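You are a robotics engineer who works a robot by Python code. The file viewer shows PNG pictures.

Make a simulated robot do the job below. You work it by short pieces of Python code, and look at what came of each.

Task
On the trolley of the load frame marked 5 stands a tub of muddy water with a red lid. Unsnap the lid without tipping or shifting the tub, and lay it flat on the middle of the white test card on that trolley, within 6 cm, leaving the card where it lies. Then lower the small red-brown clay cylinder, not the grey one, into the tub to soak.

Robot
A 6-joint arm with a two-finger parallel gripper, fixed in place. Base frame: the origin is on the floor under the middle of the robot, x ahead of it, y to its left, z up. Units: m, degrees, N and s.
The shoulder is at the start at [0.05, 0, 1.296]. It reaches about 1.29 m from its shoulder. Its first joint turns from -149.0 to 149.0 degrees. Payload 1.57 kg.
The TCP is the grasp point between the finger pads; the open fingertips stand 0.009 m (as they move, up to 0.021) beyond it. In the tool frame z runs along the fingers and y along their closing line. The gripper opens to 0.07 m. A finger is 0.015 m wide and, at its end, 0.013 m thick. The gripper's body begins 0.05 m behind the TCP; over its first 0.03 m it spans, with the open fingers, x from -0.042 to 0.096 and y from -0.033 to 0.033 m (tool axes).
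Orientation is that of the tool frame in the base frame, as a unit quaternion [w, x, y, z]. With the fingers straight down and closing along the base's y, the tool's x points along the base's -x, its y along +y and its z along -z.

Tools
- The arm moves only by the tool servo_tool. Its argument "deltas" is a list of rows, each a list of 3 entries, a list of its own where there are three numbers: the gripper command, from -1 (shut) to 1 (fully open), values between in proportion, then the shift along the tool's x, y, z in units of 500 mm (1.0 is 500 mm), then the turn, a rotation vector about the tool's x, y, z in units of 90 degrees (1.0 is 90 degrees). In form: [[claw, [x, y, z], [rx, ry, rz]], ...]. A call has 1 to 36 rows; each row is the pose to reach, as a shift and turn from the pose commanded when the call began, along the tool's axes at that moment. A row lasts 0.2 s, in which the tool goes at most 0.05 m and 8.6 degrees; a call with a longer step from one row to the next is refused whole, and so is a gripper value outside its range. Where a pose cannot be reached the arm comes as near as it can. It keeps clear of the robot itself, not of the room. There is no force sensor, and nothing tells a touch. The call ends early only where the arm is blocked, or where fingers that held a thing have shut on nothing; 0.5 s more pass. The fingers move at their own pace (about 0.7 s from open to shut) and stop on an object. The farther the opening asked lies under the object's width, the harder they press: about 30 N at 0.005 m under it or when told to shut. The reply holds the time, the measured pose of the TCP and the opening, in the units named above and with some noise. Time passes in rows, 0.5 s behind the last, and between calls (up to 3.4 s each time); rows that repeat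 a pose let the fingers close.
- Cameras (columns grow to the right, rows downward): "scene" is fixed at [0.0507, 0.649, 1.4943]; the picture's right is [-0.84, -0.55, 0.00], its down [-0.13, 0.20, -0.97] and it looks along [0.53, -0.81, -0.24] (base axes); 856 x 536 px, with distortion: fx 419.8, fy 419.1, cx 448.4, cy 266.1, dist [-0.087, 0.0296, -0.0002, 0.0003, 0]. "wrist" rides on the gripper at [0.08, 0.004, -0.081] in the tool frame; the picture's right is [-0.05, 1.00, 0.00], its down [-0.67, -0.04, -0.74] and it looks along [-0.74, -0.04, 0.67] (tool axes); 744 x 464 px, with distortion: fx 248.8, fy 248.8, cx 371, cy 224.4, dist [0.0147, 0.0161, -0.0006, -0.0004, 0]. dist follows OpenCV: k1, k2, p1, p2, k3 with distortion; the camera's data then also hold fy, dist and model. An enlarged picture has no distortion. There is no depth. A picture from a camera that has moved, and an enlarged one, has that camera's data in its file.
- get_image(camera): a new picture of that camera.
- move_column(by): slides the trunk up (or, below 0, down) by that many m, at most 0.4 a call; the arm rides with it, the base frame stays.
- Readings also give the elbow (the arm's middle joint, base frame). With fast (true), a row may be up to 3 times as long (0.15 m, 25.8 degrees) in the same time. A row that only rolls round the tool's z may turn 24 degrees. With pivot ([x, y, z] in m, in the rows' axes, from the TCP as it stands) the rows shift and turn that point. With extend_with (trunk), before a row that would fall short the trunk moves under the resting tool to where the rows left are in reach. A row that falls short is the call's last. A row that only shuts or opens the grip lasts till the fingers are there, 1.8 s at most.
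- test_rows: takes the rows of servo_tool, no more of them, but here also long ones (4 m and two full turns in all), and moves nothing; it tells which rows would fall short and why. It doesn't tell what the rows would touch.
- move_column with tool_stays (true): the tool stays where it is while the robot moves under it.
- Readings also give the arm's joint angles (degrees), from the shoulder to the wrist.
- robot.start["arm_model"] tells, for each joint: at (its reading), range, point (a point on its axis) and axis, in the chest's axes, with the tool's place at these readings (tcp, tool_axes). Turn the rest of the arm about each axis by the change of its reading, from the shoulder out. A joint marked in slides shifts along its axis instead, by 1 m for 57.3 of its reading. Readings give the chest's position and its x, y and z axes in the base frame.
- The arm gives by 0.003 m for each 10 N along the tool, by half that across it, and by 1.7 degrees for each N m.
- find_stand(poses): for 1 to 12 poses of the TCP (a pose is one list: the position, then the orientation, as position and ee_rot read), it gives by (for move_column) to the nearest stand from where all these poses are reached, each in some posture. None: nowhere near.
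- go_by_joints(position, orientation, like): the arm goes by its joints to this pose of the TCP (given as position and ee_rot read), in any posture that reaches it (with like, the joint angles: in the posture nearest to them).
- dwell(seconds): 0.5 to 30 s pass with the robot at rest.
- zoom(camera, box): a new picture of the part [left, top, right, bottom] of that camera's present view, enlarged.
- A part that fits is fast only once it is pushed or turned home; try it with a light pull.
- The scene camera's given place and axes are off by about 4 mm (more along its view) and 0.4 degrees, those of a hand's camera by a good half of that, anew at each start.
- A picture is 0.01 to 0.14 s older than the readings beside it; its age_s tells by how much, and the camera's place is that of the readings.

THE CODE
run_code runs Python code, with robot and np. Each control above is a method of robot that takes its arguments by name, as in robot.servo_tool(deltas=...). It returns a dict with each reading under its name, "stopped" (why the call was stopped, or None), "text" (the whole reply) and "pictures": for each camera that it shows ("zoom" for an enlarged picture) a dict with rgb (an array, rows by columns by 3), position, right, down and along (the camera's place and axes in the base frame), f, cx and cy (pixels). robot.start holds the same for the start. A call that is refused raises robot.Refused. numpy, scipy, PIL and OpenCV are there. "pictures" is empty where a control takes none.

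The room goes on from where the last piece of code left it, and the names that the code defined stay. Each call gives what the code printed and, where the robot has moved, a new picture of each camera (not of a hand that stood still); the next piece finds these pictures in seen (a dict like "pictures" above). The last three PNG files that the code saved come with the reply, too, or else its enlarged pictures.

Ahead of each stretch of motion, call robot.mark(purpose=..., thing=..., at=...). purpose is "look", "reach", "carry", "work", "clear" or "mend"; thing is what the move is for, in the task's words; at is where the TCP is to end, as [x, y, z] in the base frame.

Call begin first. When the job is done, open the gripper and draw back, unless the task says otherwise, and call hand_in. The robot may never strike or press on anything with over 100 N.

Request:
begin()

```text
The code runs in /workdir/runs/start0.
clock: 0.0
position: [0.6359, -0.2254, 1.11]
ee_rot: [-0.001, 0.0, 1.0, 0.0]
width: 0.0695
joint angles: [21.0, 0.0, 4.4, 4.1, 0.0, -90.0, -21.0]
elbow: [0.5436, -0.1921, 1.2954]
trunk travel left (down, up): [-0.791, 0.179]
chest position: [-0.0001, 0.0004, 1.2959]
chest axes: [[1.0, 0.0, 0.0001], [0.0, 1.0, 0.0], [-0.0001, 0.0, 1.0]]
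at 0 s; pictures: scene, wrist
```

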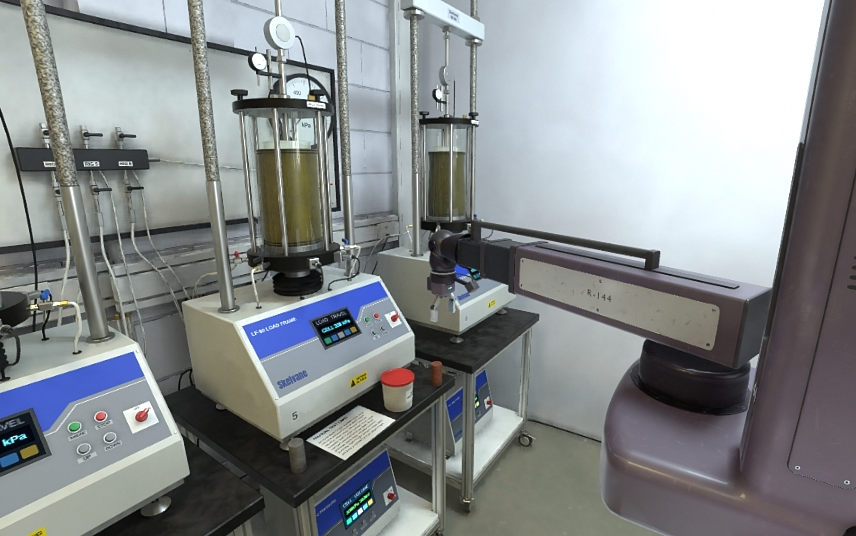

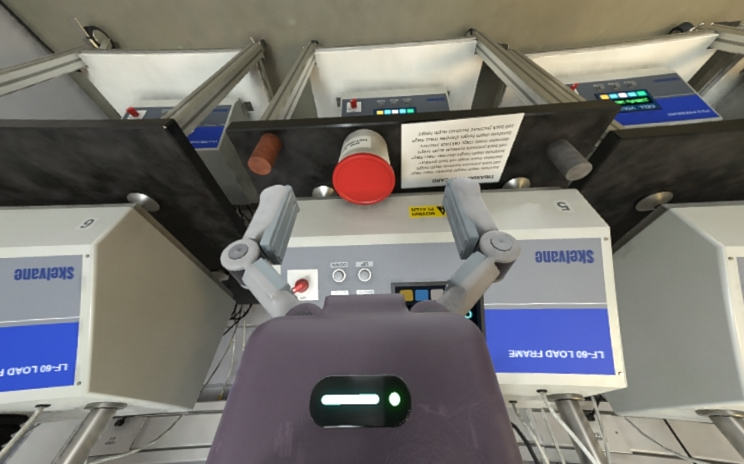

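```python
print(robot.start.keys())
print(robot.start['arm_model'])
for k,v in robot.start['pictures'].items():
    print(k,{a:b for a,b in v.items() if a!='rgb'})
z1=robot.zoom(camera='scene',box=[340,340,480,440])
z2=robot.zoom(camera='wrist',box=[300,110,430,220])
z3=robot.zoom(camera='scene',box=[260,340,480,500])
for z in (z1,z2,z3):
    print({a:b for a,b in z['pictures']['zoom'].items() if a!='rgb'}, z['pictures']['zoom']['rgb'].shape)
```

```text
dict_keys(['stopped', 'text', 'clock', 'position', 'ee_rot', 'width', 'joint angles', 'elbow', 'trunk travel left (down, up)', 'chest position', 'chest axes', 'pictures', 'arm_model'])
{'at': [21.04, 0.01, 4.36, 4.12, 0.0, -90.0, -21.04], 'range': [[-147.0, 147.0], [0.0, 0.0], [0.0, 18.0], [0.0, 18.0], [-164.0, 164.0], [-115.0, 115.0], [-172.0, 172.0]], 'point': [[0.0501, 0.0, -0.1098], [0.0501, 0.0, 0.0002], [0.4571, -0.1566, 0.0001], [0.5429, -0.1896, 0.0001], [0.5429, -0.1896, 0.0001], [0.6362, -0.2255, 0.0001], [0.6362, -0.2255, -0.0649]], 'axis': [[-0.0001, 0.0, -1.0], [0.0, 0.0, 0.0], [0.9333, -0.359, -0.0001], [0.9333, -0.359, -0.0001], [0.9333, -0.359, -0.0001], [-0.359, -0.9333, 0.0], [-0.0001, 0.0, -1.0]], 'slides': [False, False, True, True, False, False, False], 'tcp': [0.6362, -0.2255, -0.186], 'tool_axes': [[-1.0, 0.0, 0.0001], [0.0, 1.0, 0.0], [-0.0001, 0.0, -1.0]]}
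scene {'position': array([0.0507, 0.649 , 1.4943]), 'right': array([-0.8364, -0.5481,  0.    ]), 'down': array([-0.1306,  0.1993, -0.9712]), 'along': array([ 0.5323, -0.8123, -0.2383]), 'f': 419.8, 'cx': 448.4, 'cy': 266.1, 'fy': 419.1, 'dist': array([-0.087 ,  0.0296, -0.0002,  0.0003,  0.    ]), 'model': 'radial', 'age_s': 0.053}
wrist {'position': array([ 0.5577, -0.2219,  1.1907]), 'right': array([5.470e-02, 9.985e-01, 1.000e-04]), 'down': array([ 0.6666, -0.0366,  0.7445]), 'along': array([ 0.7434, -0.0407, -0.6676]), 'f': 248.8, 'cx': 371.0, 'cy': 224.4, 'fy': 248.8, 'dist': array([ 0.0147,  0.0161, -0.0006, -0.0004,  0.    ]), 'model': 'radial', 'age_s': 0.015}
{'position': array([0.0507, 0.649 , 1.4943]), 'right': array([-0.8364, -0.5481,  0.    ]), 'down': array([-0.1306,  0.1993, -0.9712]), 'along': array([ 0.5323, -0.8123, -0.2383]), 'f': 2175.5, 'cx': 631.5, 'cy': -384.9, 'age_s': 0.053} (537, 856, 3)
{'position': array([ 0.5577, -0.2219,  1.1907]), 'right': array([5.470e-02, 9.985e-01, 1.000e-04]), 'down': array([ 0.6666, -0.0366,  0.7445]), 'along': array([ 0.7434, -0.0407, -0.6676]), 'f': 1049.3, 'cx': 397.1, 'cy': 480.0, 'age_s': 0.015} (462, 744, 3)
{'position': array([0.0507, 0.649 , 1.4943]), 'right': array([-0.8364, -0.5481,  0.    ]), 'down': array([-0.1306,  0.1993, -0.9712]), 'along': array([ 0.5323, -0.8123, -0.2383]), 'f': 1326.8, 'cx': 686.9, 'cy': -234.8, 'age_s': 0.053} (537, 856, 3)
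at 0 s; pictures: 002_zoom.png, 003_zoom.png, 004_zoom.png
```

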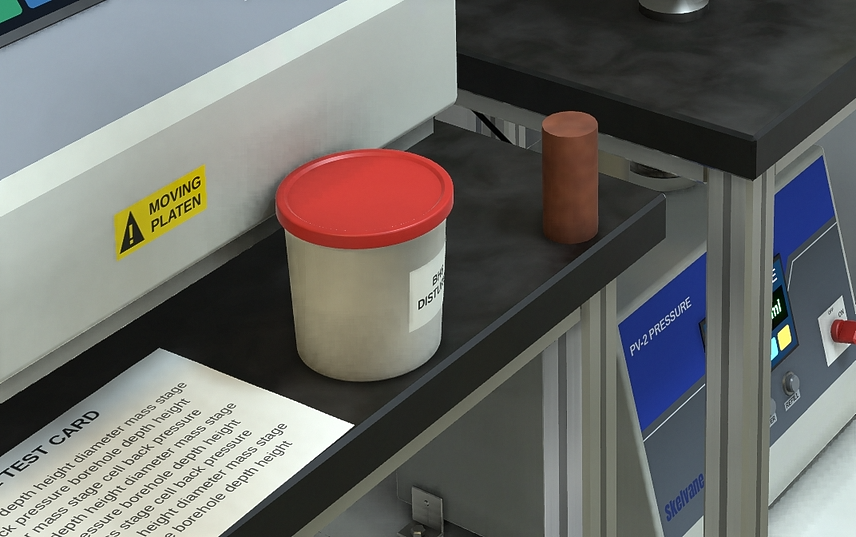

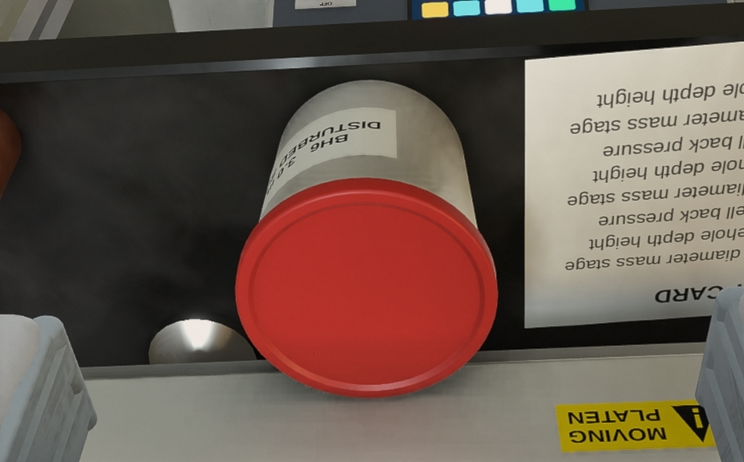

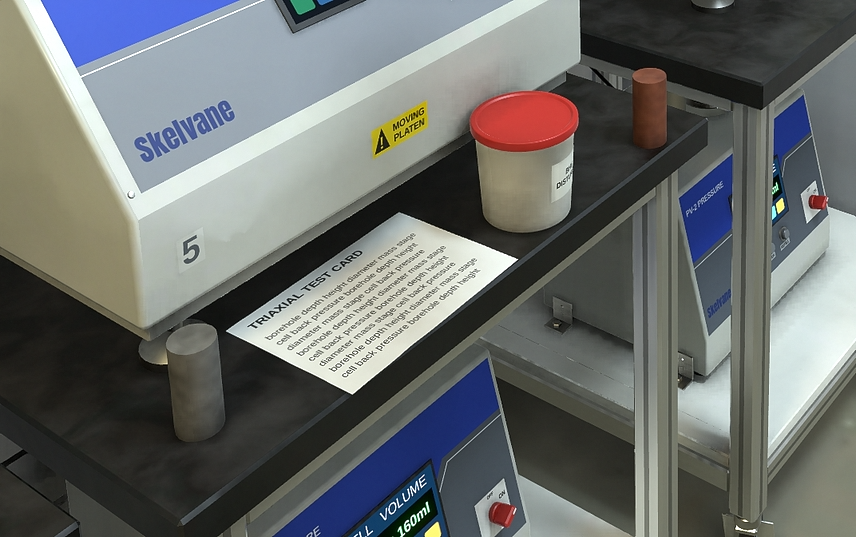

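```python
import cv2
from scipy.spatial.transform import Rotation as Rot
from scipy.optimize import least_squares
from PIL import Image
def ray(p,u,v):
    if 'dist' in p:
        K=np.array([[p['f'],0,p['cx']],[0,p.get('fy',p['f']),p['cy']],[0,0,1]])
        x,y=cv2.undistortPoints(np.array([[[u,v]]],float),K,np.array(p['dist']))[0,0]
    else:
        x=(u-p['cx'])/p['f']; y=(v-p['cy'])/p['f']
    d=x*np.array(p['right'])+y*np.array(p['down'])+np.array(p['along'])
    return np.array(p['position']),d/np.linalg.norm(d)
def tri(*obs):
    A=np.zeros((3,3));b=np.zeros(3);R=[ray(*o) for o in obs]
    for o,d in R:
        M=np.eye(3)-np.outer(d,d);A+=M;b+=M@o
    X=np.linalg.solve(A,b)
    return X,[float(np.linalg.norm(np.cross(X-o,d))) for o,d in R]
def onz(p,u,v,z):
    o,d=ray(p,u,v);return o+d*(z-o[2])/d[2]
def proj(p,X):
    X=np.atleast_2d(X)-p['position']
    c=np.stack([X@p['right'],X@p['down'],X@p['along']],1)
    if 'dist' in p:
        K=np.array([[p['f'],0,p['cx']],[0,p.get('fy',p['f']),p['cy']],[0,0,1]])
        return cv2.projectPoints(c,np.zeros(3),np.zeros(3),K,np.array(p['dist']))[0][:,0]
    return np.stack([p['cx']+p['f']*c[:,0]/c[:,2],p['cy']+p['f']*c[:,1]/c[:,2]],1)
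Z=lambda cam,box: robot.zoom(camera=cam,box=box)['pictures']['zoom']
s1=z1['pictures']['zoom'];w1=z2['pictures']['zoom'];s3=z3['pictures']['zoom']
print(tri((s1,160,348),(w1,524,328)))
print(tri((s1,354,425),(w1,524,60)))
s4=Z('scene',[372,360,424,416])
w4=Z('wrist',[325,140,405,212])
w5=Z('wrist',[220,100,620,220])
```

```text
(array([ 0.92890873, -0.17331445,  0.75151573]), [0.000869068917015198, 0.000869068917015163])
(array([ 0.77943365, -0.1781305 ,  0.75147605]), [0.001837645834739802, 0.0018376458347397276])
at 0 s; pictures: 005_zoom.png, 006_zoom.png, 007_zoom.png
```

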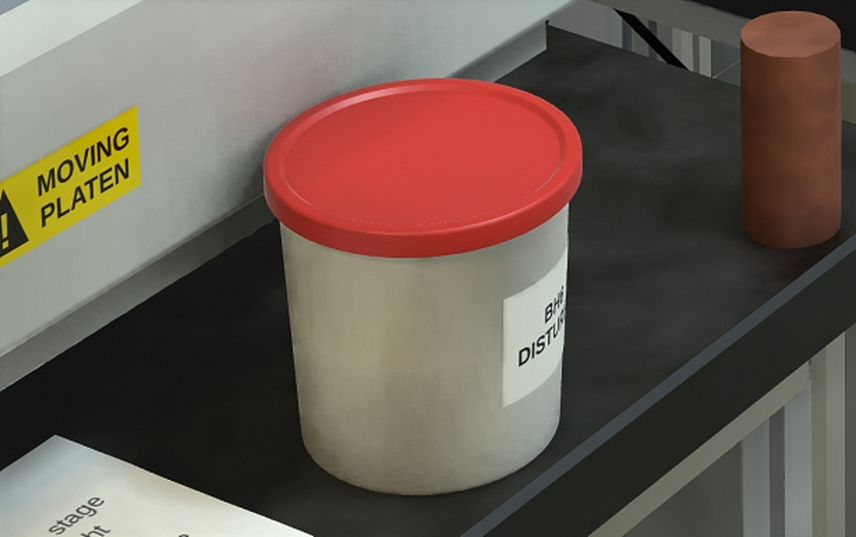

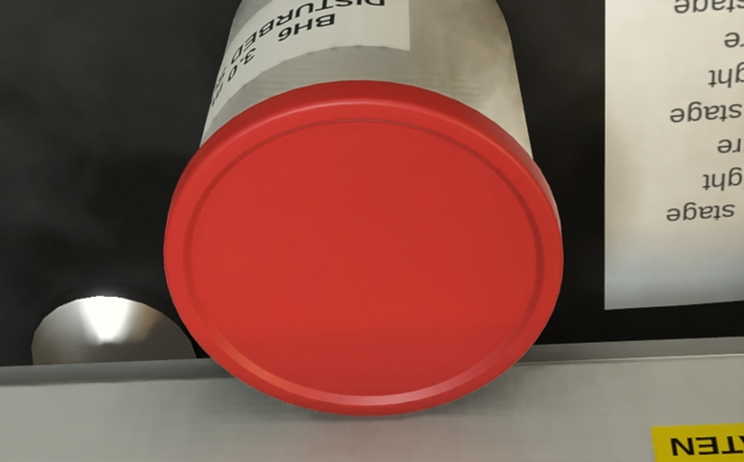

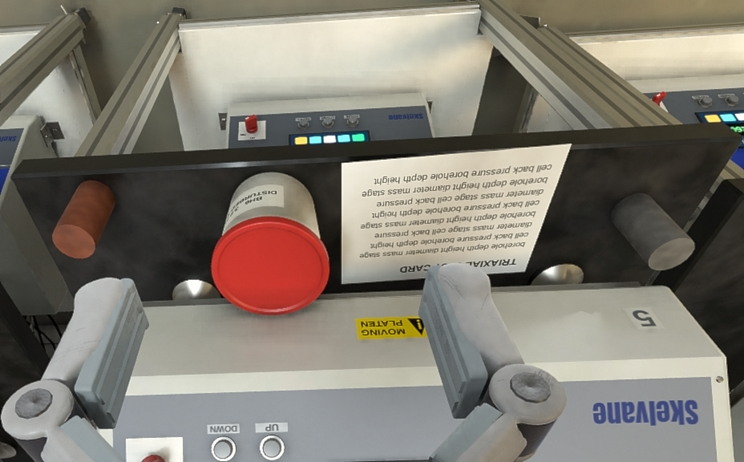

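```python
def redmask(p):
    a=p['rgb'].astype(float)
    m=((a[...,0]>1.9*a[...,1])&(a[...,0]>1.9*a[...,2])&(a[...,0]>70)).astype(np.uint8)
    return m
def lid_contour(p,seed):
    m=redmask(p)
    n,l=cv2.connectedComponents(m)
    mm=(l==l[seed[1],seed[0]]).astype(np.uint8)
    c=max(cv2.findContours(mm,cv2.RETR_EXTERNAL,cv2.CHAIN_APPROX_NONE)[0],key=len)
    h=cv2.convexHull(c)
    mm=np.zeros_like(mm);cv2.fillConvexPoly(mm,h,1)
    return max(cv2.findContours(mm,cv2.RETR_EXTERNAL,cv2.CHAIN_APPROX_NONE)[0],key=len)[::6,0].astype(float)
th=np.linspace(0,2*np.pi,180,endpoint=False)
def circ(x,y,z,r): return np.stack([x+r*np.cos(th),y+r*np.sin(th),z+0*th],1)
def sil_res(p,pts3,cont):
    h=cv2.convexHull(proj(p,pts3).astype(np.float32))
    return np.array([cv2.pointPolygonTest(h,(float(u),float(v)),True) for u,v in cont])
cs=lid_contour(s4,(420,160));cw=lid_contour(w4,(360,260))
def f(q):
    P=np.vstack([circ(q[0],q[1],q[2],q[3]),circ(q[0],q[1],q[2]-q[4],q[3])])
    return np.concatenate([sil_res(s4,P,cs),sil_res(w4,P,cw)])
r=least_squares(f,[0.83,-0.25,0.86,0.05,0.01],diff_step=1e-3,x_scale=0.01)
print(r.x,np.std(r.fun))
lid0=r.x
for pt in [(302,445),(340,480),(420,494),(500,481),(560,430)]:
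    print(onz(s4,*pt,0.7515), np.linalg.norm(onz(s4,*pt,0.7515)[:2]-lid0[:2]))
print('card')
print(tri((s3,227,331),(w5,527,272)),tri((s3,351,393),(w5,572,144)),tri((s3,400,212),(w5,341,283)),tri((s3,518,260),(w5,341,162)))
print('cyl top',tri((s1,570,124),(w5,73,241)))
print('grey top',tri((s3,192,338),(w5,671,253)))
print('table edge',onz(s1,665,195,.7515),onz(s1,225,530,.7515),onz(s3,183,525,.7515))
print('machine label',tri((s1,205,166),(w1,556,404)),tri((s1,207,208),(w1,560,452)),tri((s1,205,166),(w1,560,452)),tri((s1,207,208),(w1,556,404)))
```

```text
[ 0.82697195 -0.24915997  0.85179708  0.05313205  0.00701581] 2.6571085334979143
[ 0.85730081 -0.21487003  0.7515    ] 0.04577816321397666
[ 0.83309591 -0.20638607  0.7515    ] 0.043210066474647084
[ 0.8058196  -0.21472709  0.7515    ] 0.04041095753676403
[ 0.78852251 -0.23491062  0.7515    ] 0.041004925195768385
[ 0.79043905 -0.26934927  0.7515    ] 0.04174039546441766
card
(array([0.91841688, 0.040796  , 0.75581968]), [8.794898297494294e-05, 8.794898297490761e-05]) (array([0.77131782, 0.03535684, 0.75459382]), [0.0019348169072148115, 0.0019348169072149867]) (array([ 0.92789689, -0.17342891,  0.75185549]), [0.0010668175719411464, 0.0010668175719413709]) (array([ 0.7788796 , -0.17811889,  0.75071071]), [0.0019760204730821926, 0.0019760204730823547])
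cyl top (array([ 0.80366316, -0.42914143,  0.82508912]), [0.0018905432915928618, 0.0018905432915927857])
grey top (array([0.84331095, 0.12300052, 0.8306006 ]), [0.0017051493263895243, 0.0017051493263892607])
table edge [ 0.77471319 -0.49783089  0.7515    ] [ 0.77848363 -0.07006578  0.7515    ] [0.7754556  0.19085603 0.7515    ]
machine label (array([ 0.87247107, -0.17055777,  0.88208795]), [0.010124001233279308, 0.010124001233279292]) (array([ 0.88846108, -0.17001868,  0.86779353]), [0.009671314289784424, 0.00967131428978442]) (array([ 0.88169288, -0.17101459,  0.8874311 ]), [9.861697228124113e-05, 9.861697228127136e-05]) (array([ 0.88015764, -0.16998527,  0.86108791]), [0.000810683503051874, 0.0008106835030518659])
at 0 s; pictures: none, as the robot has not moved
```

```python
def q2R(q): return Rot.from_quat([q[1],q[2],q[3],q[0]])
def R2q(R):
    x,y,z,w=R.as_quat(); return [float(w),float(x),float(y),float(z)]
def sideR(yaw,pitch=0,cam=+1):
    # tool z horizontal at yaw (deg), pitched down by pitch; camera (tool x) to the left (+1) or right (-1)
    a=np.radians(yaw);p=np.radians(pitch)
    z=np.array([np.cos(a)*np.cos(p),np.sin(a)*np.cos(p),-np.sin(p)])
    x=cam*np.array([-np.sin(a),np.cos(a),0]);y=np.cross(z,x)
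    return Rot.from_matrix(np.stack([x,y,z],1))
print(robot.test_rows(deltas=[[1,[0,0,0.1*i],[0,0,0]] for i in range(1,7)])['text'])
for cam in (1,-1):
    print(robot.find_stand(poses=[[0.70,-0.25,0.847]+R2q(sideR(0,0,cam))])['text'])
print(robot.find_stand(poses=[[0.70,-0.25,0.847]+R2q(sideR(0,0,1)),[0.76,-0.07,0.757]+R2q(sideR(0,0,1))])['text'])
w6=Z('wrist',[200,170,330,330])
s6=Z('scene',[405,225,495,330])
s7=Z('scene',[340,290,440,390])
```

```text
would fall short: row 1, 2, 3, 4, 5, 6 (row 1: the arm can't take that pose from this posture; short by 0.049 m and 0.0 degrees; the last pose is in reach with the trunk moved by -0.3 m; with extend_with the robot looks for a place from which the rows are in reach)
by: None
by: None
by: None
at 0 s; pictures: scene, wrist, 012_zoom.png, 013_zoom.png, 014_zoom.png
```

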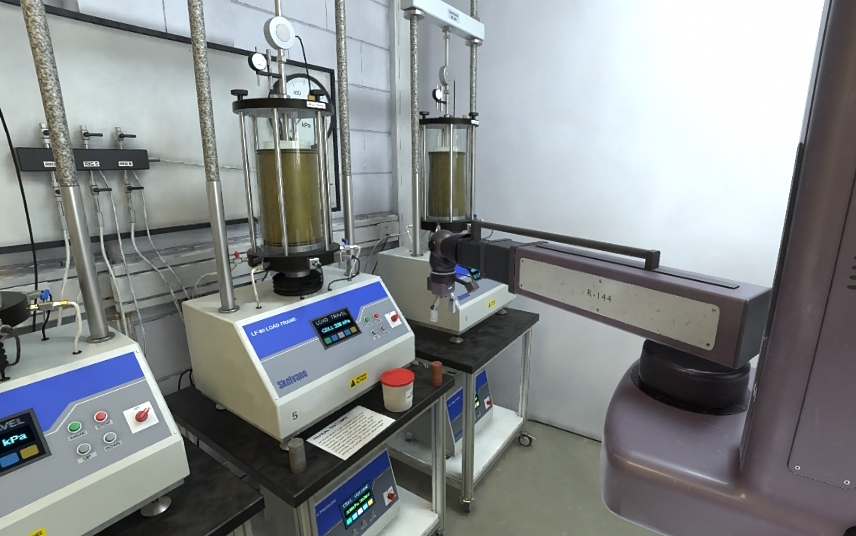

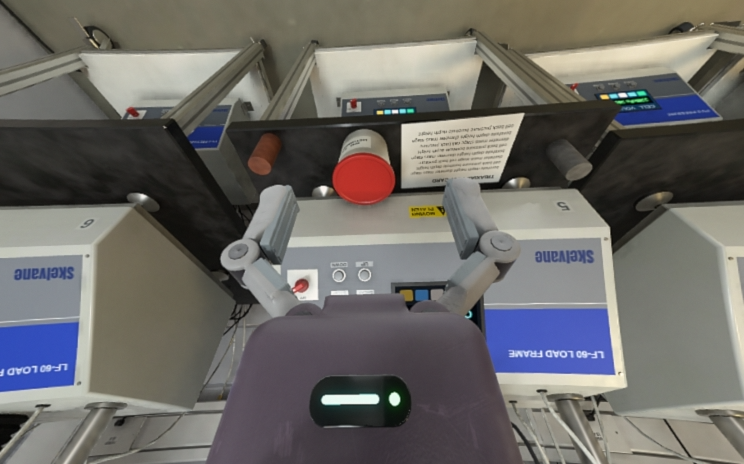

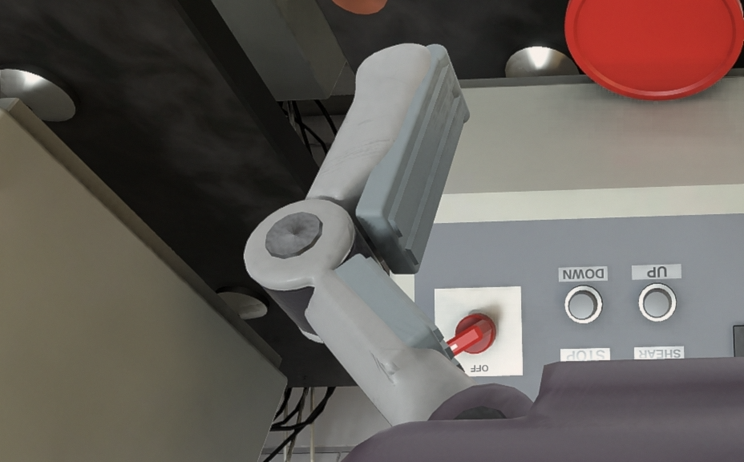

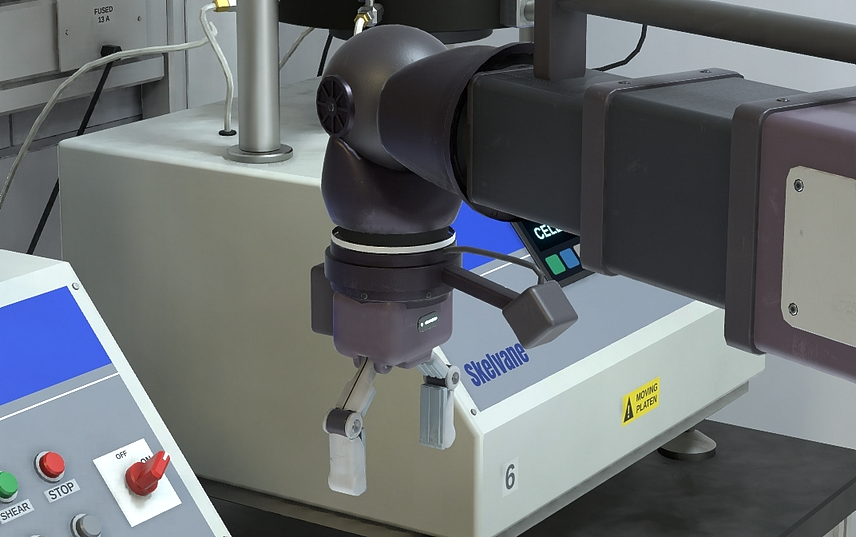

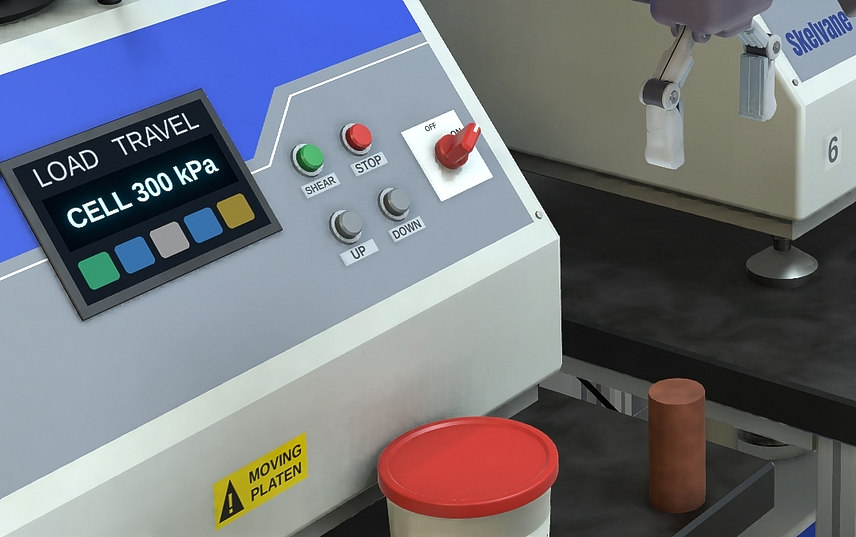

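```python
st=robot.start
def rows_to(cur_p,cur_R,targets,claw):
    out=[]
    for i,(p,R) in enumerate(targets):
        d=cur_R.inv().apply(np.array(p)-cur_p)/0.5
        rv=(cur_R.inv()*R).as_rotvec(degrees=True)/90
        c=claw[i] if hasattr(claw,'__len__') else claw
        out.append([float(c),[float(x) for x in d],[float(x) for x in rv]])
    return out
p0=np.array(st['position']);R0=q2R(st['ee_rot'])
for z in (1.296,1.196,0.996,0.896,0.846,0.85,0.86,0.796):
    print(z,[robot.find_stand(poses=[[0.74,-0.25,z]+R2q(sideR(0,0,cam))])['text'] for cam in (1,-1)])
for cam in (1,-1):
    for z in (1.296,0.847):
        print(cam,z,robot.test_rows(deltas=rows_to(p0,R0,[([0.70,-0.25,z],sideR(0,0,cam))],1))['text'])
for dz in (0.001,0.002,0.004,0.008,0.015):
    print(dz,robot.test_rows(deltas=[[1,[0,0,dz/0.5],[0,0,0]]])['text'])
import inspect
print([m for m in dir(robot) if not m.startswith('_')])
```

```text
1.296 ['by: 0.0', 'by: 0.0']
1.196 ['by: -0.1', 'by: -0.1']
0.996 ['by: -0.3', 'by: -0.3']
0.896 ['by: -0.4', 'by: -0.4']
0.846 ['by: None', 'by: None']
0.85 ['by: None', 'by: None']
0.86 ['by: None', 'by: None']
0.796 ['by: -0.5', 'by: -0.5']
1 1.296 would fall short: row 1 (row 1: the arm can't take that pose from this posture; short by 0.198 m and 119.0 degrees; another posture of the arm reaches the last pose; with extend_with the robot looks for a place from which the rows are in reach)
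1 0.847 would fall short: row 1 (row 1: the arm can't take that pose from this posture; short by 0.271 m and 119.0 degrees; the last pose is in reach with the trunk moved by -0.45 m; with extend_with the robot looks for a place from which the rows are in reach)
-1 1.296 would fall short: row 1 (row 1: the arm can't take that pose from this posture; short by 0.198 m and 119.0 degrees; another posture of the arm reaches the last pose; with extend_with the robot looks for a place from which the rows are in reach)
-1 0.847 would fall short: row 1 (row 1: the arm can't take that pose from this posture; short by 0.271 m and 119.0 degrees; the last pose is in reach with the trunk moved by -0.45 m; with extend_with the robot looks for a place from which the rows are in reach)
0.001 every row is in reach
0.002 every row is in reach
0.004 would fall short: row 1 (row 1: the arm can't take that pose from this posture; short by 0.004 m and 0.0 degrees; no clear posture reaches the last pose from here; with extend_with the robot looks for a place from which the rows are in reach)
0.008 would fall short: row 1 (row 1: the arm can't take that pose from this posture; short by 0.008 m and 0.0 degrees; no clear posture reaches the last pose from here; with extend_with the robot looks for a place from which the rows are in reach)
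0.015 would fall short: row 1 (row 1: the arm can't take that pose from this posture; short by 0.015 m and 0.0 degrees; no clear posture reaches the last pose from here; with extend_with the robot looks for a place from which the rows are in reach)
['Refused', 'start']
at 0 s; pictures: scene, wrist
```

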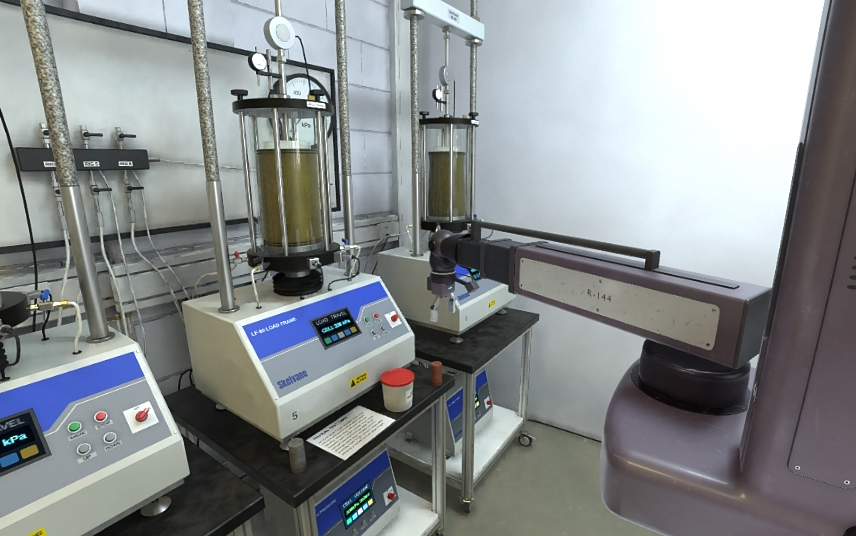

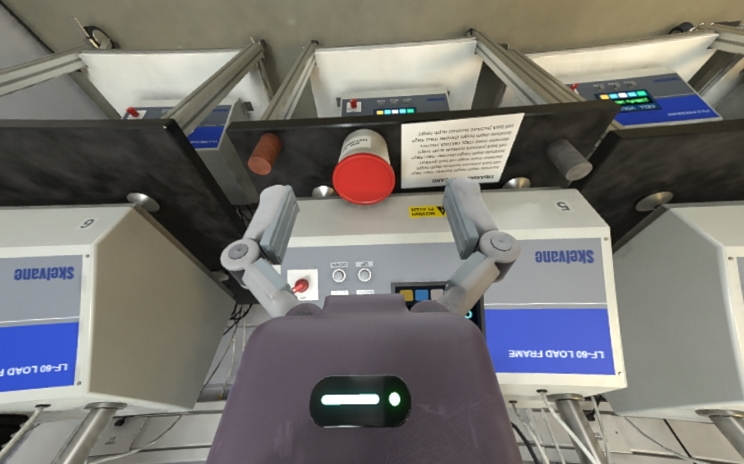

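```python
Rref=Rot.from_matrix(np.array([[0,0,1],[0,1,0],[-1,0,0]],float))
LT=0.1862
def fk(j,zc):
    j1,r,j5,j6,j7=j
    R=Rot.from_euler('z',-j1,degrees=True)*Rot.from_euler('x',j5,degrees=True)*Rot.from_euler('y',-j6,degrees=True)*Rot.from_euler('x',j7,degrees=True)*Rref
    w=np.array([0.05+r*np.cos(np.radians(j1)),-r*np.sin(np.radians(j1)),zc])
    return w+R.apply([0,0,LT]),R
def jr(s):
    a=s['joint angles'];return np.array([a[0],0.48+(a[2]+a[3])/57.3,a[4],a[5],a[6]])
def ik(p,R):
    w=np.array(p)-R.apply([0,0,LT])
    j1=-np.degrees(np.arctan2(w[1],w[0]-0.05));r=np.hypot(w[1],w[0]-0.05)
    M=Rot.from_euler('z',j1,degrees=True)*R*Rref.inv()
    a,b,c=M.as_euler('XYX',degrees=True)
    return np.array([j1,r,a,-b,c]),w[2]
print(fk(jr(st),1.296)[0],R2q(fk(jr(st),1.296)[1]))
def claw(w): return float(np.clip(w/0.035-1,-1,1))
def ease(n):
    v=np.minimum(1,np.minimum(np.arange(1,n+1),np.arange(n,0,-1))/3.0); return np.cumsum(v)/v.sum()
Rdown=Rot.from_matrix(np.diag([-1.,1,-1]))
cmd_p=np.array([0.6361,-0.2255,1.11]);cmd_R=Rdown
ja,zc=ik(cmd_p,cmd_R);print(ja,zc)
jb,_=ik([0.705,-0.249,zc],sideR(0));print(jb)
S=ease(19)
T=[fk(ja+(jb-ja)*s,zc) for s in S]
rows=rows_to(cmd_p,cmd_R,T,[claw(0.07+(0.03-0.07)*s) for s in S])
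print(np.round([t[0] for t in T],3))
print(max((T[i][1].inv()*T[i+1][1]).magnitude()*57.3 for i in range(len(T)-1)))
print(robot.test_rows(deltas=rows)['text'])
wf_open=[Z('wrist',[240,170,330,270]),Z('wrist',[425,165,515,265])]
```

```text
[ 0.63660785 -0.22517766  1.1098    ] [1.1102230246251568e-16, 3.925231146709437e-17, 1.0, -3.925231146709437e-17]
[ 21.04406151   0.62798365   0.         -90.         -21.04406151] 1.2962
[ 27.97470833   0.5308243   90.         -27.97470833   0.        ]
[[ 0.64  -0.222  1.11 ]
 [ 0.646 -0.216  1.111]
 [ 0.657 -0.207  1.115]
 [ 0.667 -0.199  1.12 ]
 [ 0.677 -0.191  1.128]
 [ 0.686 -0.185  1.138]
 [ 0.694 -0.181  1.149]
 [ 0.702 -0.178  1.162]
 [ 0.708 -0.177  1.176]
 [ 0.714 -0.178  1.191]
 [ 0.718 -0.181  1.206]
 [ 0.72  -0.186  1.221]
 [ 0.722 -0.193  1.236]
 [ 0.721 -0.201  1.251]
 [ 0.719 -0.211  1.264]
 [ 0.716 -0.223  1.276]
 [ 0.711 -0.236  1.287]
 [ 0.707 -0.244  1.293]
 [ 0.705 -0.249  1.296]]
7.549762988205101
every row is in reach
at 0 s; pictures: scene, wrist, 043_zoom.png, 044_zoom.png
```

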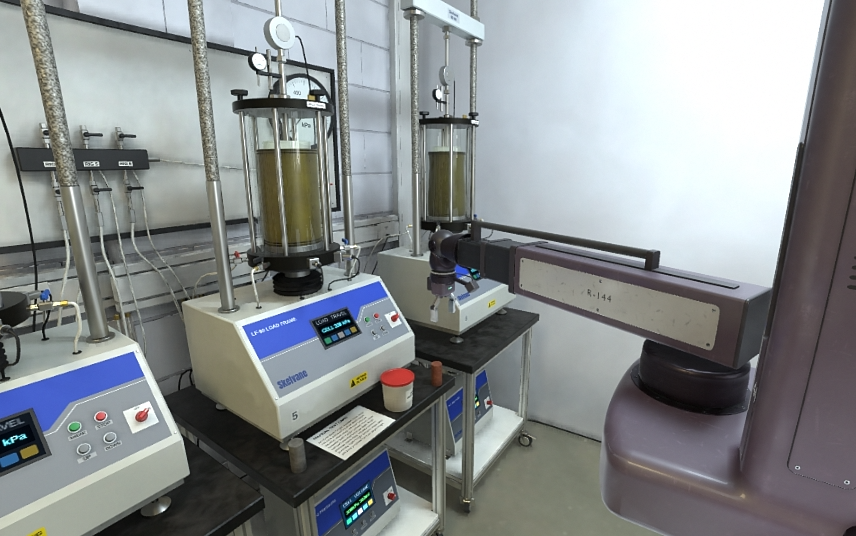

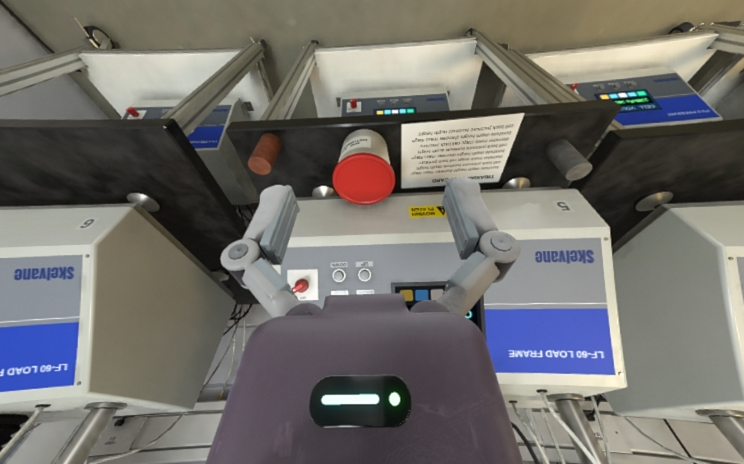

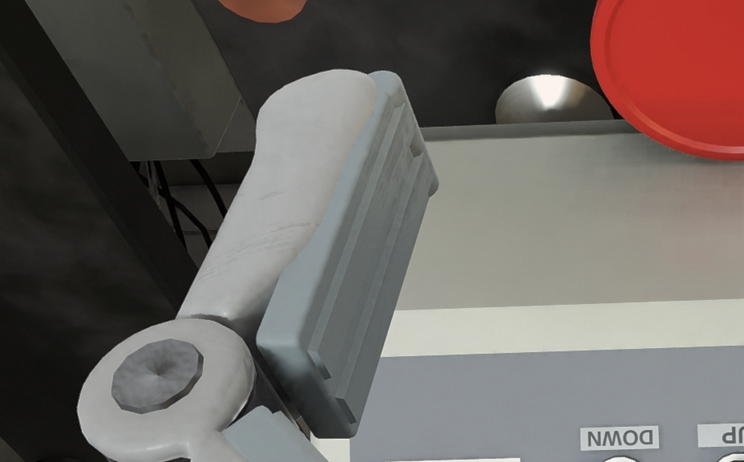

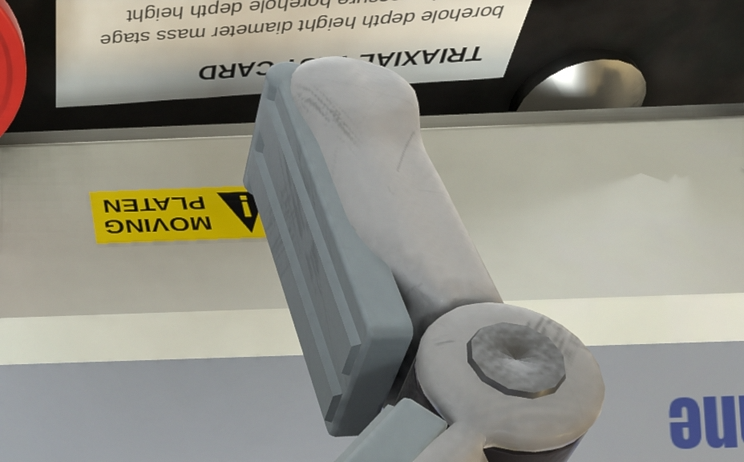

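```python
wc0=Z('wrist',[230,120,300,185]); sc0=Z('scene',[415,350,460,395])
wcard0=Z('wrist',[385,100,545,200]); scard0=Z('scene',[295,395,405,470])
wsw0=Z('wrist',[270,240,390,310])
def show(s):
    print({k:s[k] for k in ('clock','position','ee_rot','width','joint angles','chest position','stopped') if k in s})
robot.mark(purpose='reach',thing='red lid of the tub',at=[0.757,-0.249,0.847])
s=robot.servo_tool(deltas=rows);show(s)
cmd_p,cmd_R=T[-1]
if not s['stopped']:
    s=robot.move_column(by=-0.39);show(s)
```

```text
{'clock': 4.5, 'position': [0.706, -0.2495, 1.2965], 'ee_rot': [0.502, 0.499, 0.5, 0.499], 'width': 0.0291, 'joint angles': [27.9, 0.0, 1.6, 1.4, 90.2, -27.9, -0.5], 'chest position': [0.0003, 0.0002, 1.2963], 'stopped': None}
{'clock': 9.4, 'position': [0.7063, -0.2506, 0.9071], 'ee_rot': [0.501, 0.5, 0.5, 0.499], 'width': 0.0291, 'joint angles': [27.9, 0.0, 1.6, 1.4, 90.1, -27.9, -0.1], 'chest position': [-0.0015, -0.0001, 0.9064], 'stopped': None}
at 9 s; pictures: scene, wrist, 048_zoom.png, 049_zoom.png, 050_zoom.png
```

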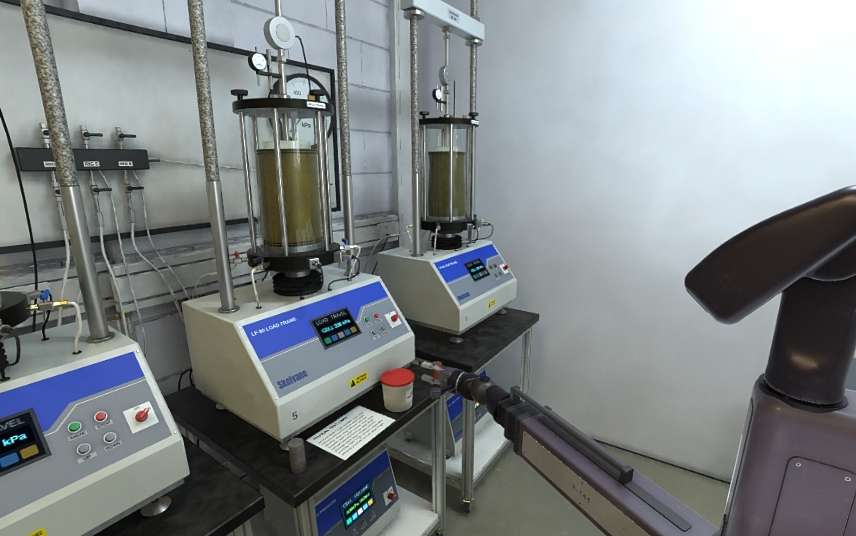

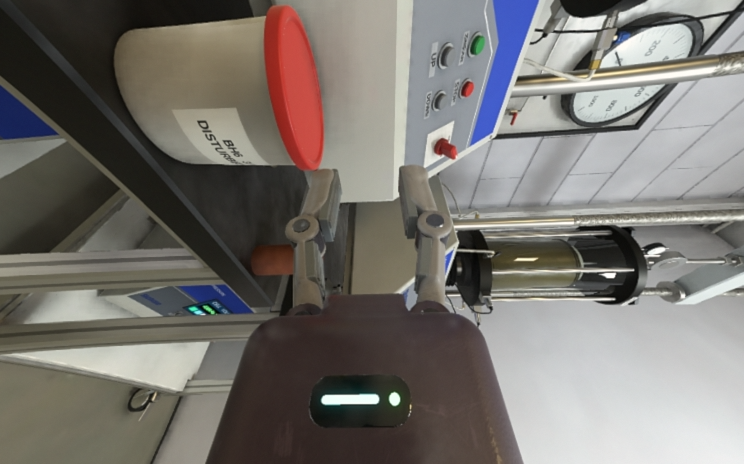

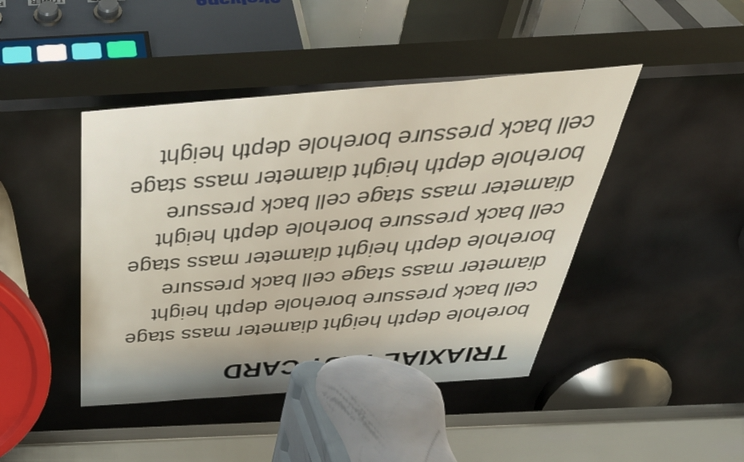

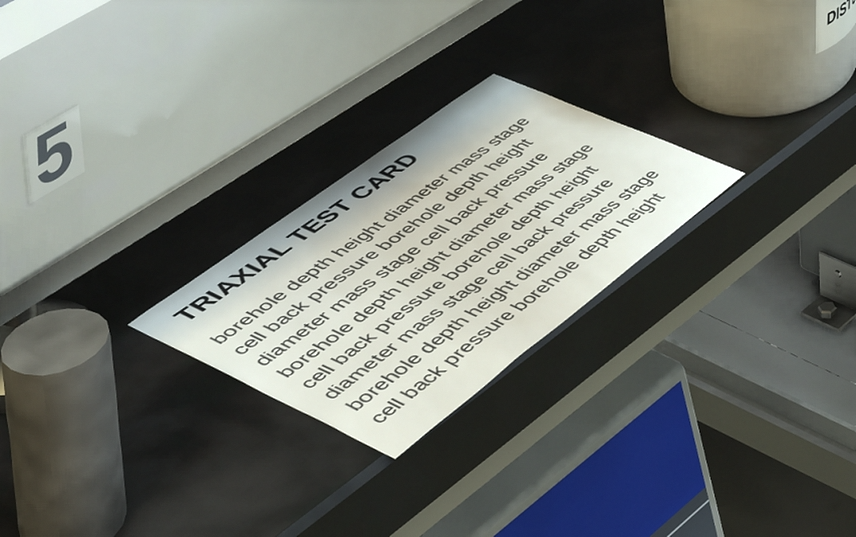

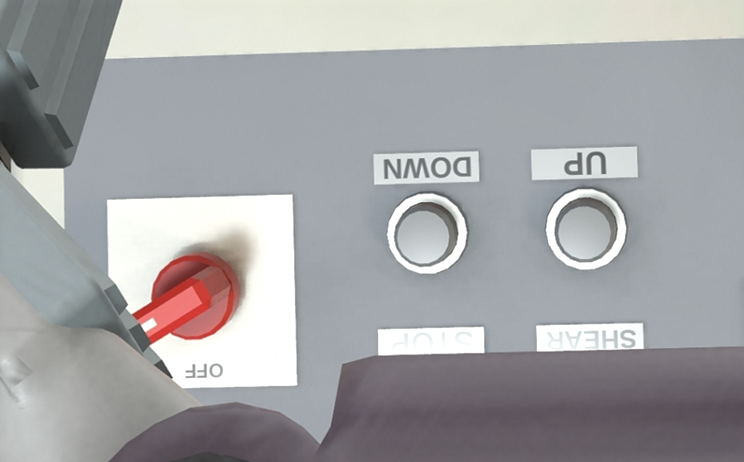

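```python
wB=seen['wrist']
wB_lid=Z('wrist',[240,0,350,180])
wB_tub=Z('wrist',[100,0,350,180])
wB_pan=Z('wrist',[400,20,510,180])
wB_fin=Z('wrist',[295,150,440,240])
for p in (wB,wB_lid,wB_tub,wB_pan,wB_fin): print(p['position'],p['along'],p['right'])
for n,p in (('a',wB_tub),('b',wB_pan),('c',wB_fin)): Image.fromarray(p['rgb']).save(n+'.png')
cB=lid_contour(wB_lid,tuple(int(x) for x in proj(wB_lid,lid0[:3])[0]))
def f(q,use=(1,1,1)):
    P=np.vstack([circ(q[0],q[1],q[2],q[3]-0.0012),circ(q[0],q[1],q[2]-0.0012,q[3]),circ(q[0],q[1],q[2]-q[4],q[3])])
    return np.concatenate([use[0]*sil_res(s4,P,cs),use[1]*sil_res(w4,P,cw),use[2]*sil_res(wB_lid,P,cB)])
for use in ((1,1,1),(0,1,1),(1,0,1)):
    r=least_squares(f,lid0,diff_step=1e-4,x_scale=0.01,args=(use,));print(use,r.x,np.std(r.fun))
```

```text
[ 0.6266 -0.1704  0.9126] [ 0.667  -0.744  -0.0402] [-0.0014 -0.0552  0.9985]
[ 0.6266 -0.1704  0.9126] [ 0.667  -0.744  -0.0402] [-0.0014 -0.0552  0.9985]
[ 0.6266 -0.1704  0.9126] [ 0.667  -0.744  -0.0402] [-0.0014 -0.0552  0.9985]
[ 0.6266 -0.1704  0.9126] [ 0.667  -0.744  -0.0402] [-0.0014 -0.0552  0.9985]
[ 0.6266 -0.1704  0.9126] [ 0.667  -0.744  -0.0402] [-0.0014 -0.0552  0.9985]
(1, 1, 1) [ 0.82294833 -0.24723064  0.85845827  0.05264274  0.00722515] 7.11576611765495
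(0, 1, 1) [ 0.82053955 -0.24773525  0.86086427  0.05224128  0.00776149] 3.16729186059485
(1, 0, 1) [ 0.82254383 -0.24330857  0.86014849  0.05108357  0.00828455] 4.838501077702449
at 9 s; pictures: a.png, b.png, c.png
```

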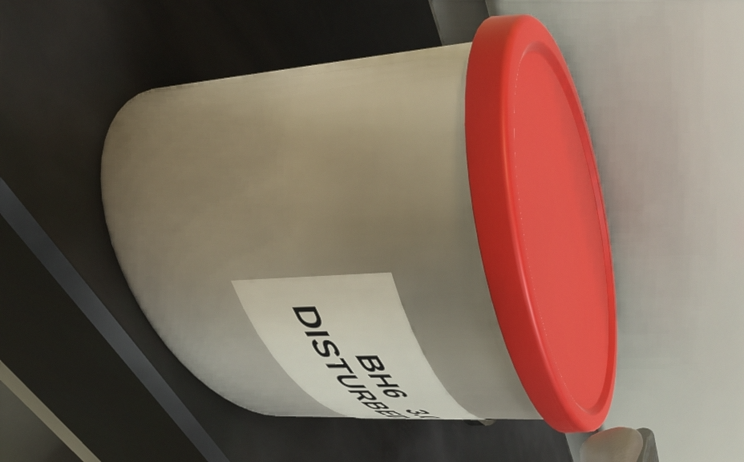

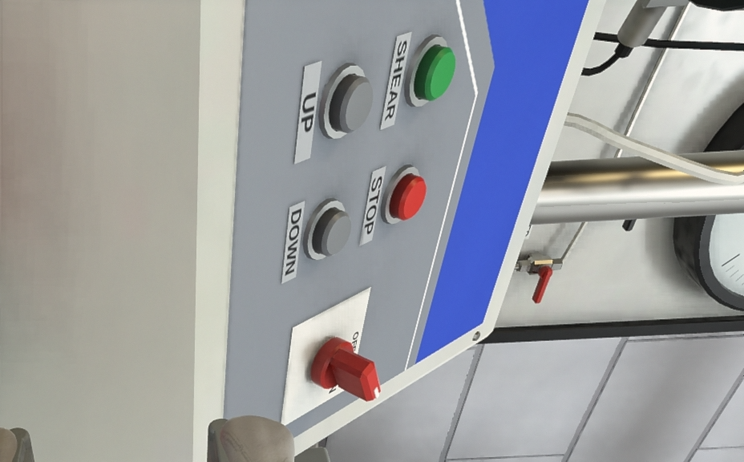

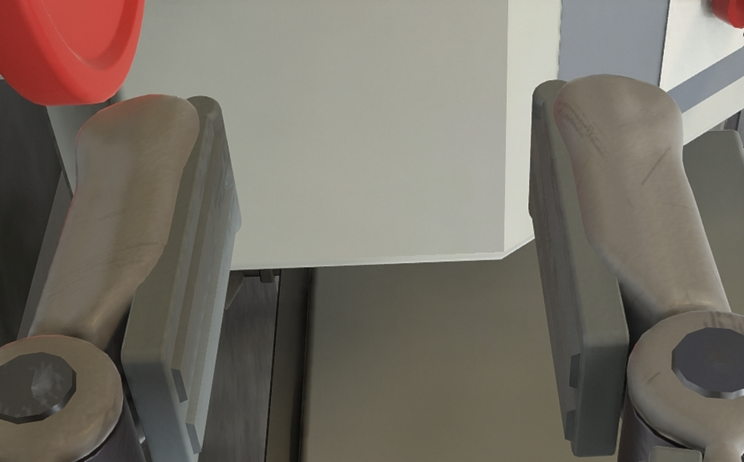

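```python
def sub(p,u,v,w=4):
    g=cv2.cvtColor(p['rgb'],cv2.COLOR_RGB2GRAY)
    c=cv2.cornerSubPix(g,np.array([[[u,v]]],np.float32),(w,w),(-1,-1),(3,40,0.01))[0,0]
    return (p,float(c[0]),float(c[1])) if np.hypot(c[0]-u,c[1]-v)<3 else (p,float(u),float(v))
sp=Z('scene',[355,305,410,345])
sh=Z('scene',[405,350,475,405])
wB_lab=Z('wrist',[160,95,280,175])
```

```text
at 9 s; pictures: 058_zoom.png, 059_zoom.png, 060_zoom.png
```

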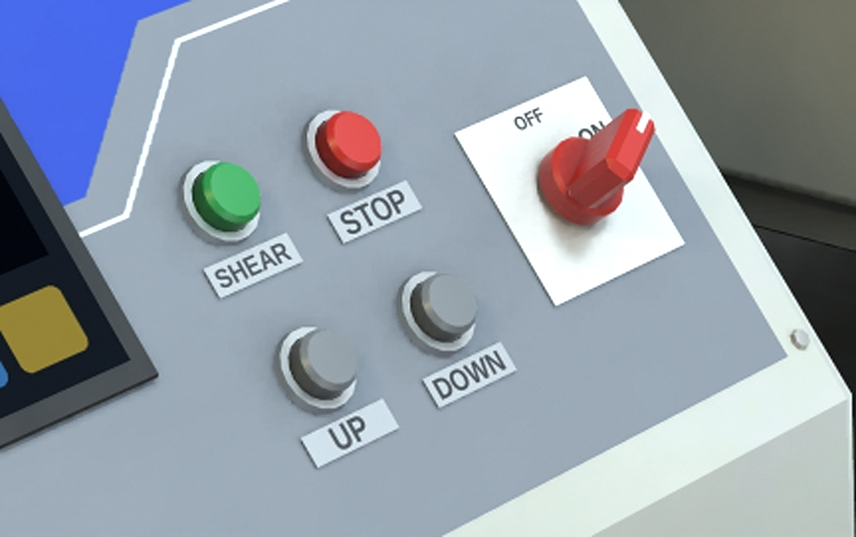

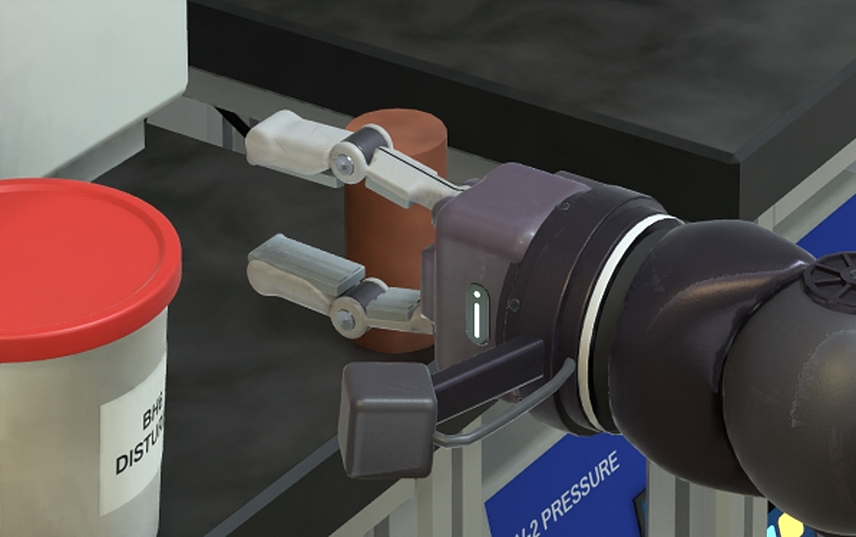

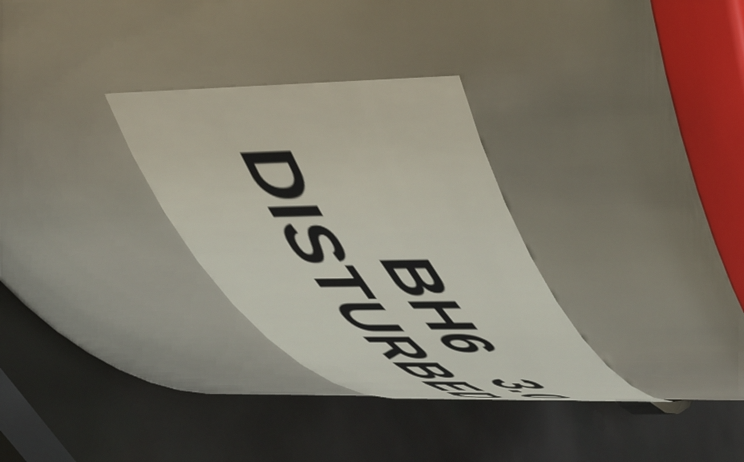

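```python
LM={
'UP_BL':[('S',sp,318,468),('A',wsw0,638,147),('B',wB_pan,305,66)],
'UP_BR':[('S',sp,399,427),('A',wsw0,531,150),('B',wB_pan,294,164)],
'UP_TL':[('S',sp,301,439),('A',wsw0,638,178),('B',wB_pan,322,60)],
'DN_BL':[('S',sp,439,407),('A',wsw0,478,151),('B',wB_pan,289,207)],
'DN_BR':[('S',sp,516,370),('A',wsw0,373,154),('B',wB_pan,281,284)],
'SW_BL':[('S',sp,556,305),('A',wsw0,293,195),('B',wB_pan,292,327)],
'SW_TL':[('S',sp,455,133),('A',wsw0,297,385),('B',wB_pan,370,287)],
'SW_BR':[('S',sp,685,243),('A',wsw0,108,200)],
'LB_T':[('S',sh,101,405),('B',wB_lab,459,75)],
'LB_B':[('S',sh,99,518),('B',wB_lab,105,94),('A',w1,396,110)],
'C1':[('S',scard0,128,325),('A',wcard0,528,376)],
'C2':[('S',scard0,396,458),('A',wcard0,642,65)],
'C3':[('S',scard0,494,74),('A',wcard0,81,406)],
'C4':[('S',scard0,745,174),('A',wcard0,81,112)],
'MP_T':[('S',s1,205,166),('A',w1,560,452)],
'MP_B':[('S',s1,207,208),('A',w1,556,404)],
}
LM['LB_T'].append(('A',w4,410,51))
LM={k:[(o[0],)+sub(*o[1:]) for o in v] for k,v in LM.items()}
wA=robot.start['pictures']['wrist']
poses={'A':(np.array(st['position']),q2R(st['ee_rot'])),'B':(np.array([0.7063,-0.2506,0.9071]),q2R([0.501,0.5,0.5,0.499]))}
def camR(p): return Rot.from_matrix(np.stack([p['right'],p['down'],p['along']],1))
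for k,p in (('A',wA),('B',wB)):
    print(poses[k][1].inv().apply(p['position']-poses[k][0]), np.round((poses[k][1].inv()*camR(p)).as_matrix().T,4))
print(seen['wrist']['position'], [robot.get_image(camera='wrist')['pictures']['wrist']['position'] for i in range(3)])
print(robot.get_image(camera='wrist')['text'])
for k,v in LM.items(): print(k,*[np.round(x,4) for x in tri(*[o[1:] for o in v])])
```

```text
[ 0.07836124  0.0035     -0.08054344] [[-5.470e-02  9.985e-01 -2.000e-04]
 [-6.651e-01 -3.660e-02 -7.458e-01]
 [-7.447e-01 -4.070e-02  6.661e-01]]
[ 0.08002928  0.00566023 -0.07986023] [[-0.0572  0.9984 -0.0013]
 [-0.6673 -0.0392 -0.7437]
 [-0.7426 -0.0417  0.6685]]
[ 0.6266 -0.1704  0.9126] [array([ 0.6266, -0.1704,  0.9126]), array([ 0.6266, -0.1704,  0.9126]), array([ 0.6266, -0.1704,  0.9126])]
taken
UP_BL [ 0.904  -0.2355  0.9629] [0.0029 0.0027 0.0026]
UP_BR [ 0.904  -0.2635  0.9629] [0.0029 0.0028 0.0025]
UP_TL [ 0.909  -0.2354  0.9691] [0.0029 0.0027 0.0026]
DN_BL [ 0.904  -0.2776  0.9629] [0.003  0.0029 0.0025]
DN_BR [ 0.9038 -0.3055  0.9629] [0.003  0.0029 0.0024]
SW_BL [ 0.9098 -0.3275  0.9708] [0.003  0.003  0.0023]
SW_TL [ 0.9412 -0.3273  1.0097] [0.0029 0.003  0.0023]
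SW_BR [ 0.9187 -0.3849  0.9641] [0. 0.]
LB_T [ 0.7812 -0.2327  0.8237] [0.0025 0.0033 0.0029]
LB_B [ 0.7839 -0.2338  0.7825] [0.0019 0.0031 0.003 ]
C1 [0.9206 0.0397 0.7535] [0.0013 0.0013]
C2 [0.7709 0.0349 0.7536] [0.0017 0.0017]
C3 [ 0.9293 -0.1731  0.7517] [0.0013 0.0013]
C4 [ 0.7791 -0.1779  0.7519] [0.0018 0.0018]
MP_T [ 0.8816 -0.1709  0.8875] [0.0001 0.0001]
MP_B [ 0.8812 -0.1707  0.8609] [0.0006 0.0006]
at 9 s; pictures: none, as the robot has not moved
```

```python
def corr(p,d):
    q=dict(p);R=camR(p);q['position']=np.array(p['position'])+R.apply(d[:3]);M=(R*Rot.from_rotvec(d[3:])).as_matrix()
    q['right'],q['down'],q['along']=M[:,0],M[:,1],M[:,2];return q
def hull_res(p,P,cont):
    from scipy.spatial import ConvexHull
    E=ConvexHull(proj(p,P)).equations
    return (cont@E[:,:2].T+E[:,2]).max(1)
def lidP(q): return np.vstack([circ(q[0],q[1],q[2],q[3]-0.0012),circ(q[0],q[1],q[2]-0.0012,q[3]),circ(q[0],q[1],q[2]-q[4],q[3])])
HE_t=np.array([0.08,0.004,-0.081]); HE_R=Rdown.inv()*camR(wA)
HE_R=Rot.from_matrix(0.5*((Rdown.inv()*camR(wA)).as_matrix()+(sideR(0).inv()*camR(wB)).as_matrix()))
print(np.round(HE_R.as_matrix().T,4))
def toolpose(p):
    R=camR(p)*HE_R.inv(); return np.array(p['position'])-R.apply(HE_t),R
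for p in (wA,wB): print(toolpose(p)[0])
pinB=Z('wrist',[280,195,460,255])
pin_open=[(wf_open[0],158,373),(wf_open[1],517,358)]
led=Z('wrist',[300,365,420,435])
```

```text
[[-5.490e-02  9.985e-01 -7.000e-04]
 [-6.663e-01 -3.720e-02 -7.448e-01]
 [-7.437e-01 -4.040e-02  6.673e-01]]
[ 0.63766504 -0.22593171  1.10966706]
[ 0.70756702 -0.25043495  0.90863168]
at 9 s; pictures: 065_zoom.png, 066_zoom.png
```

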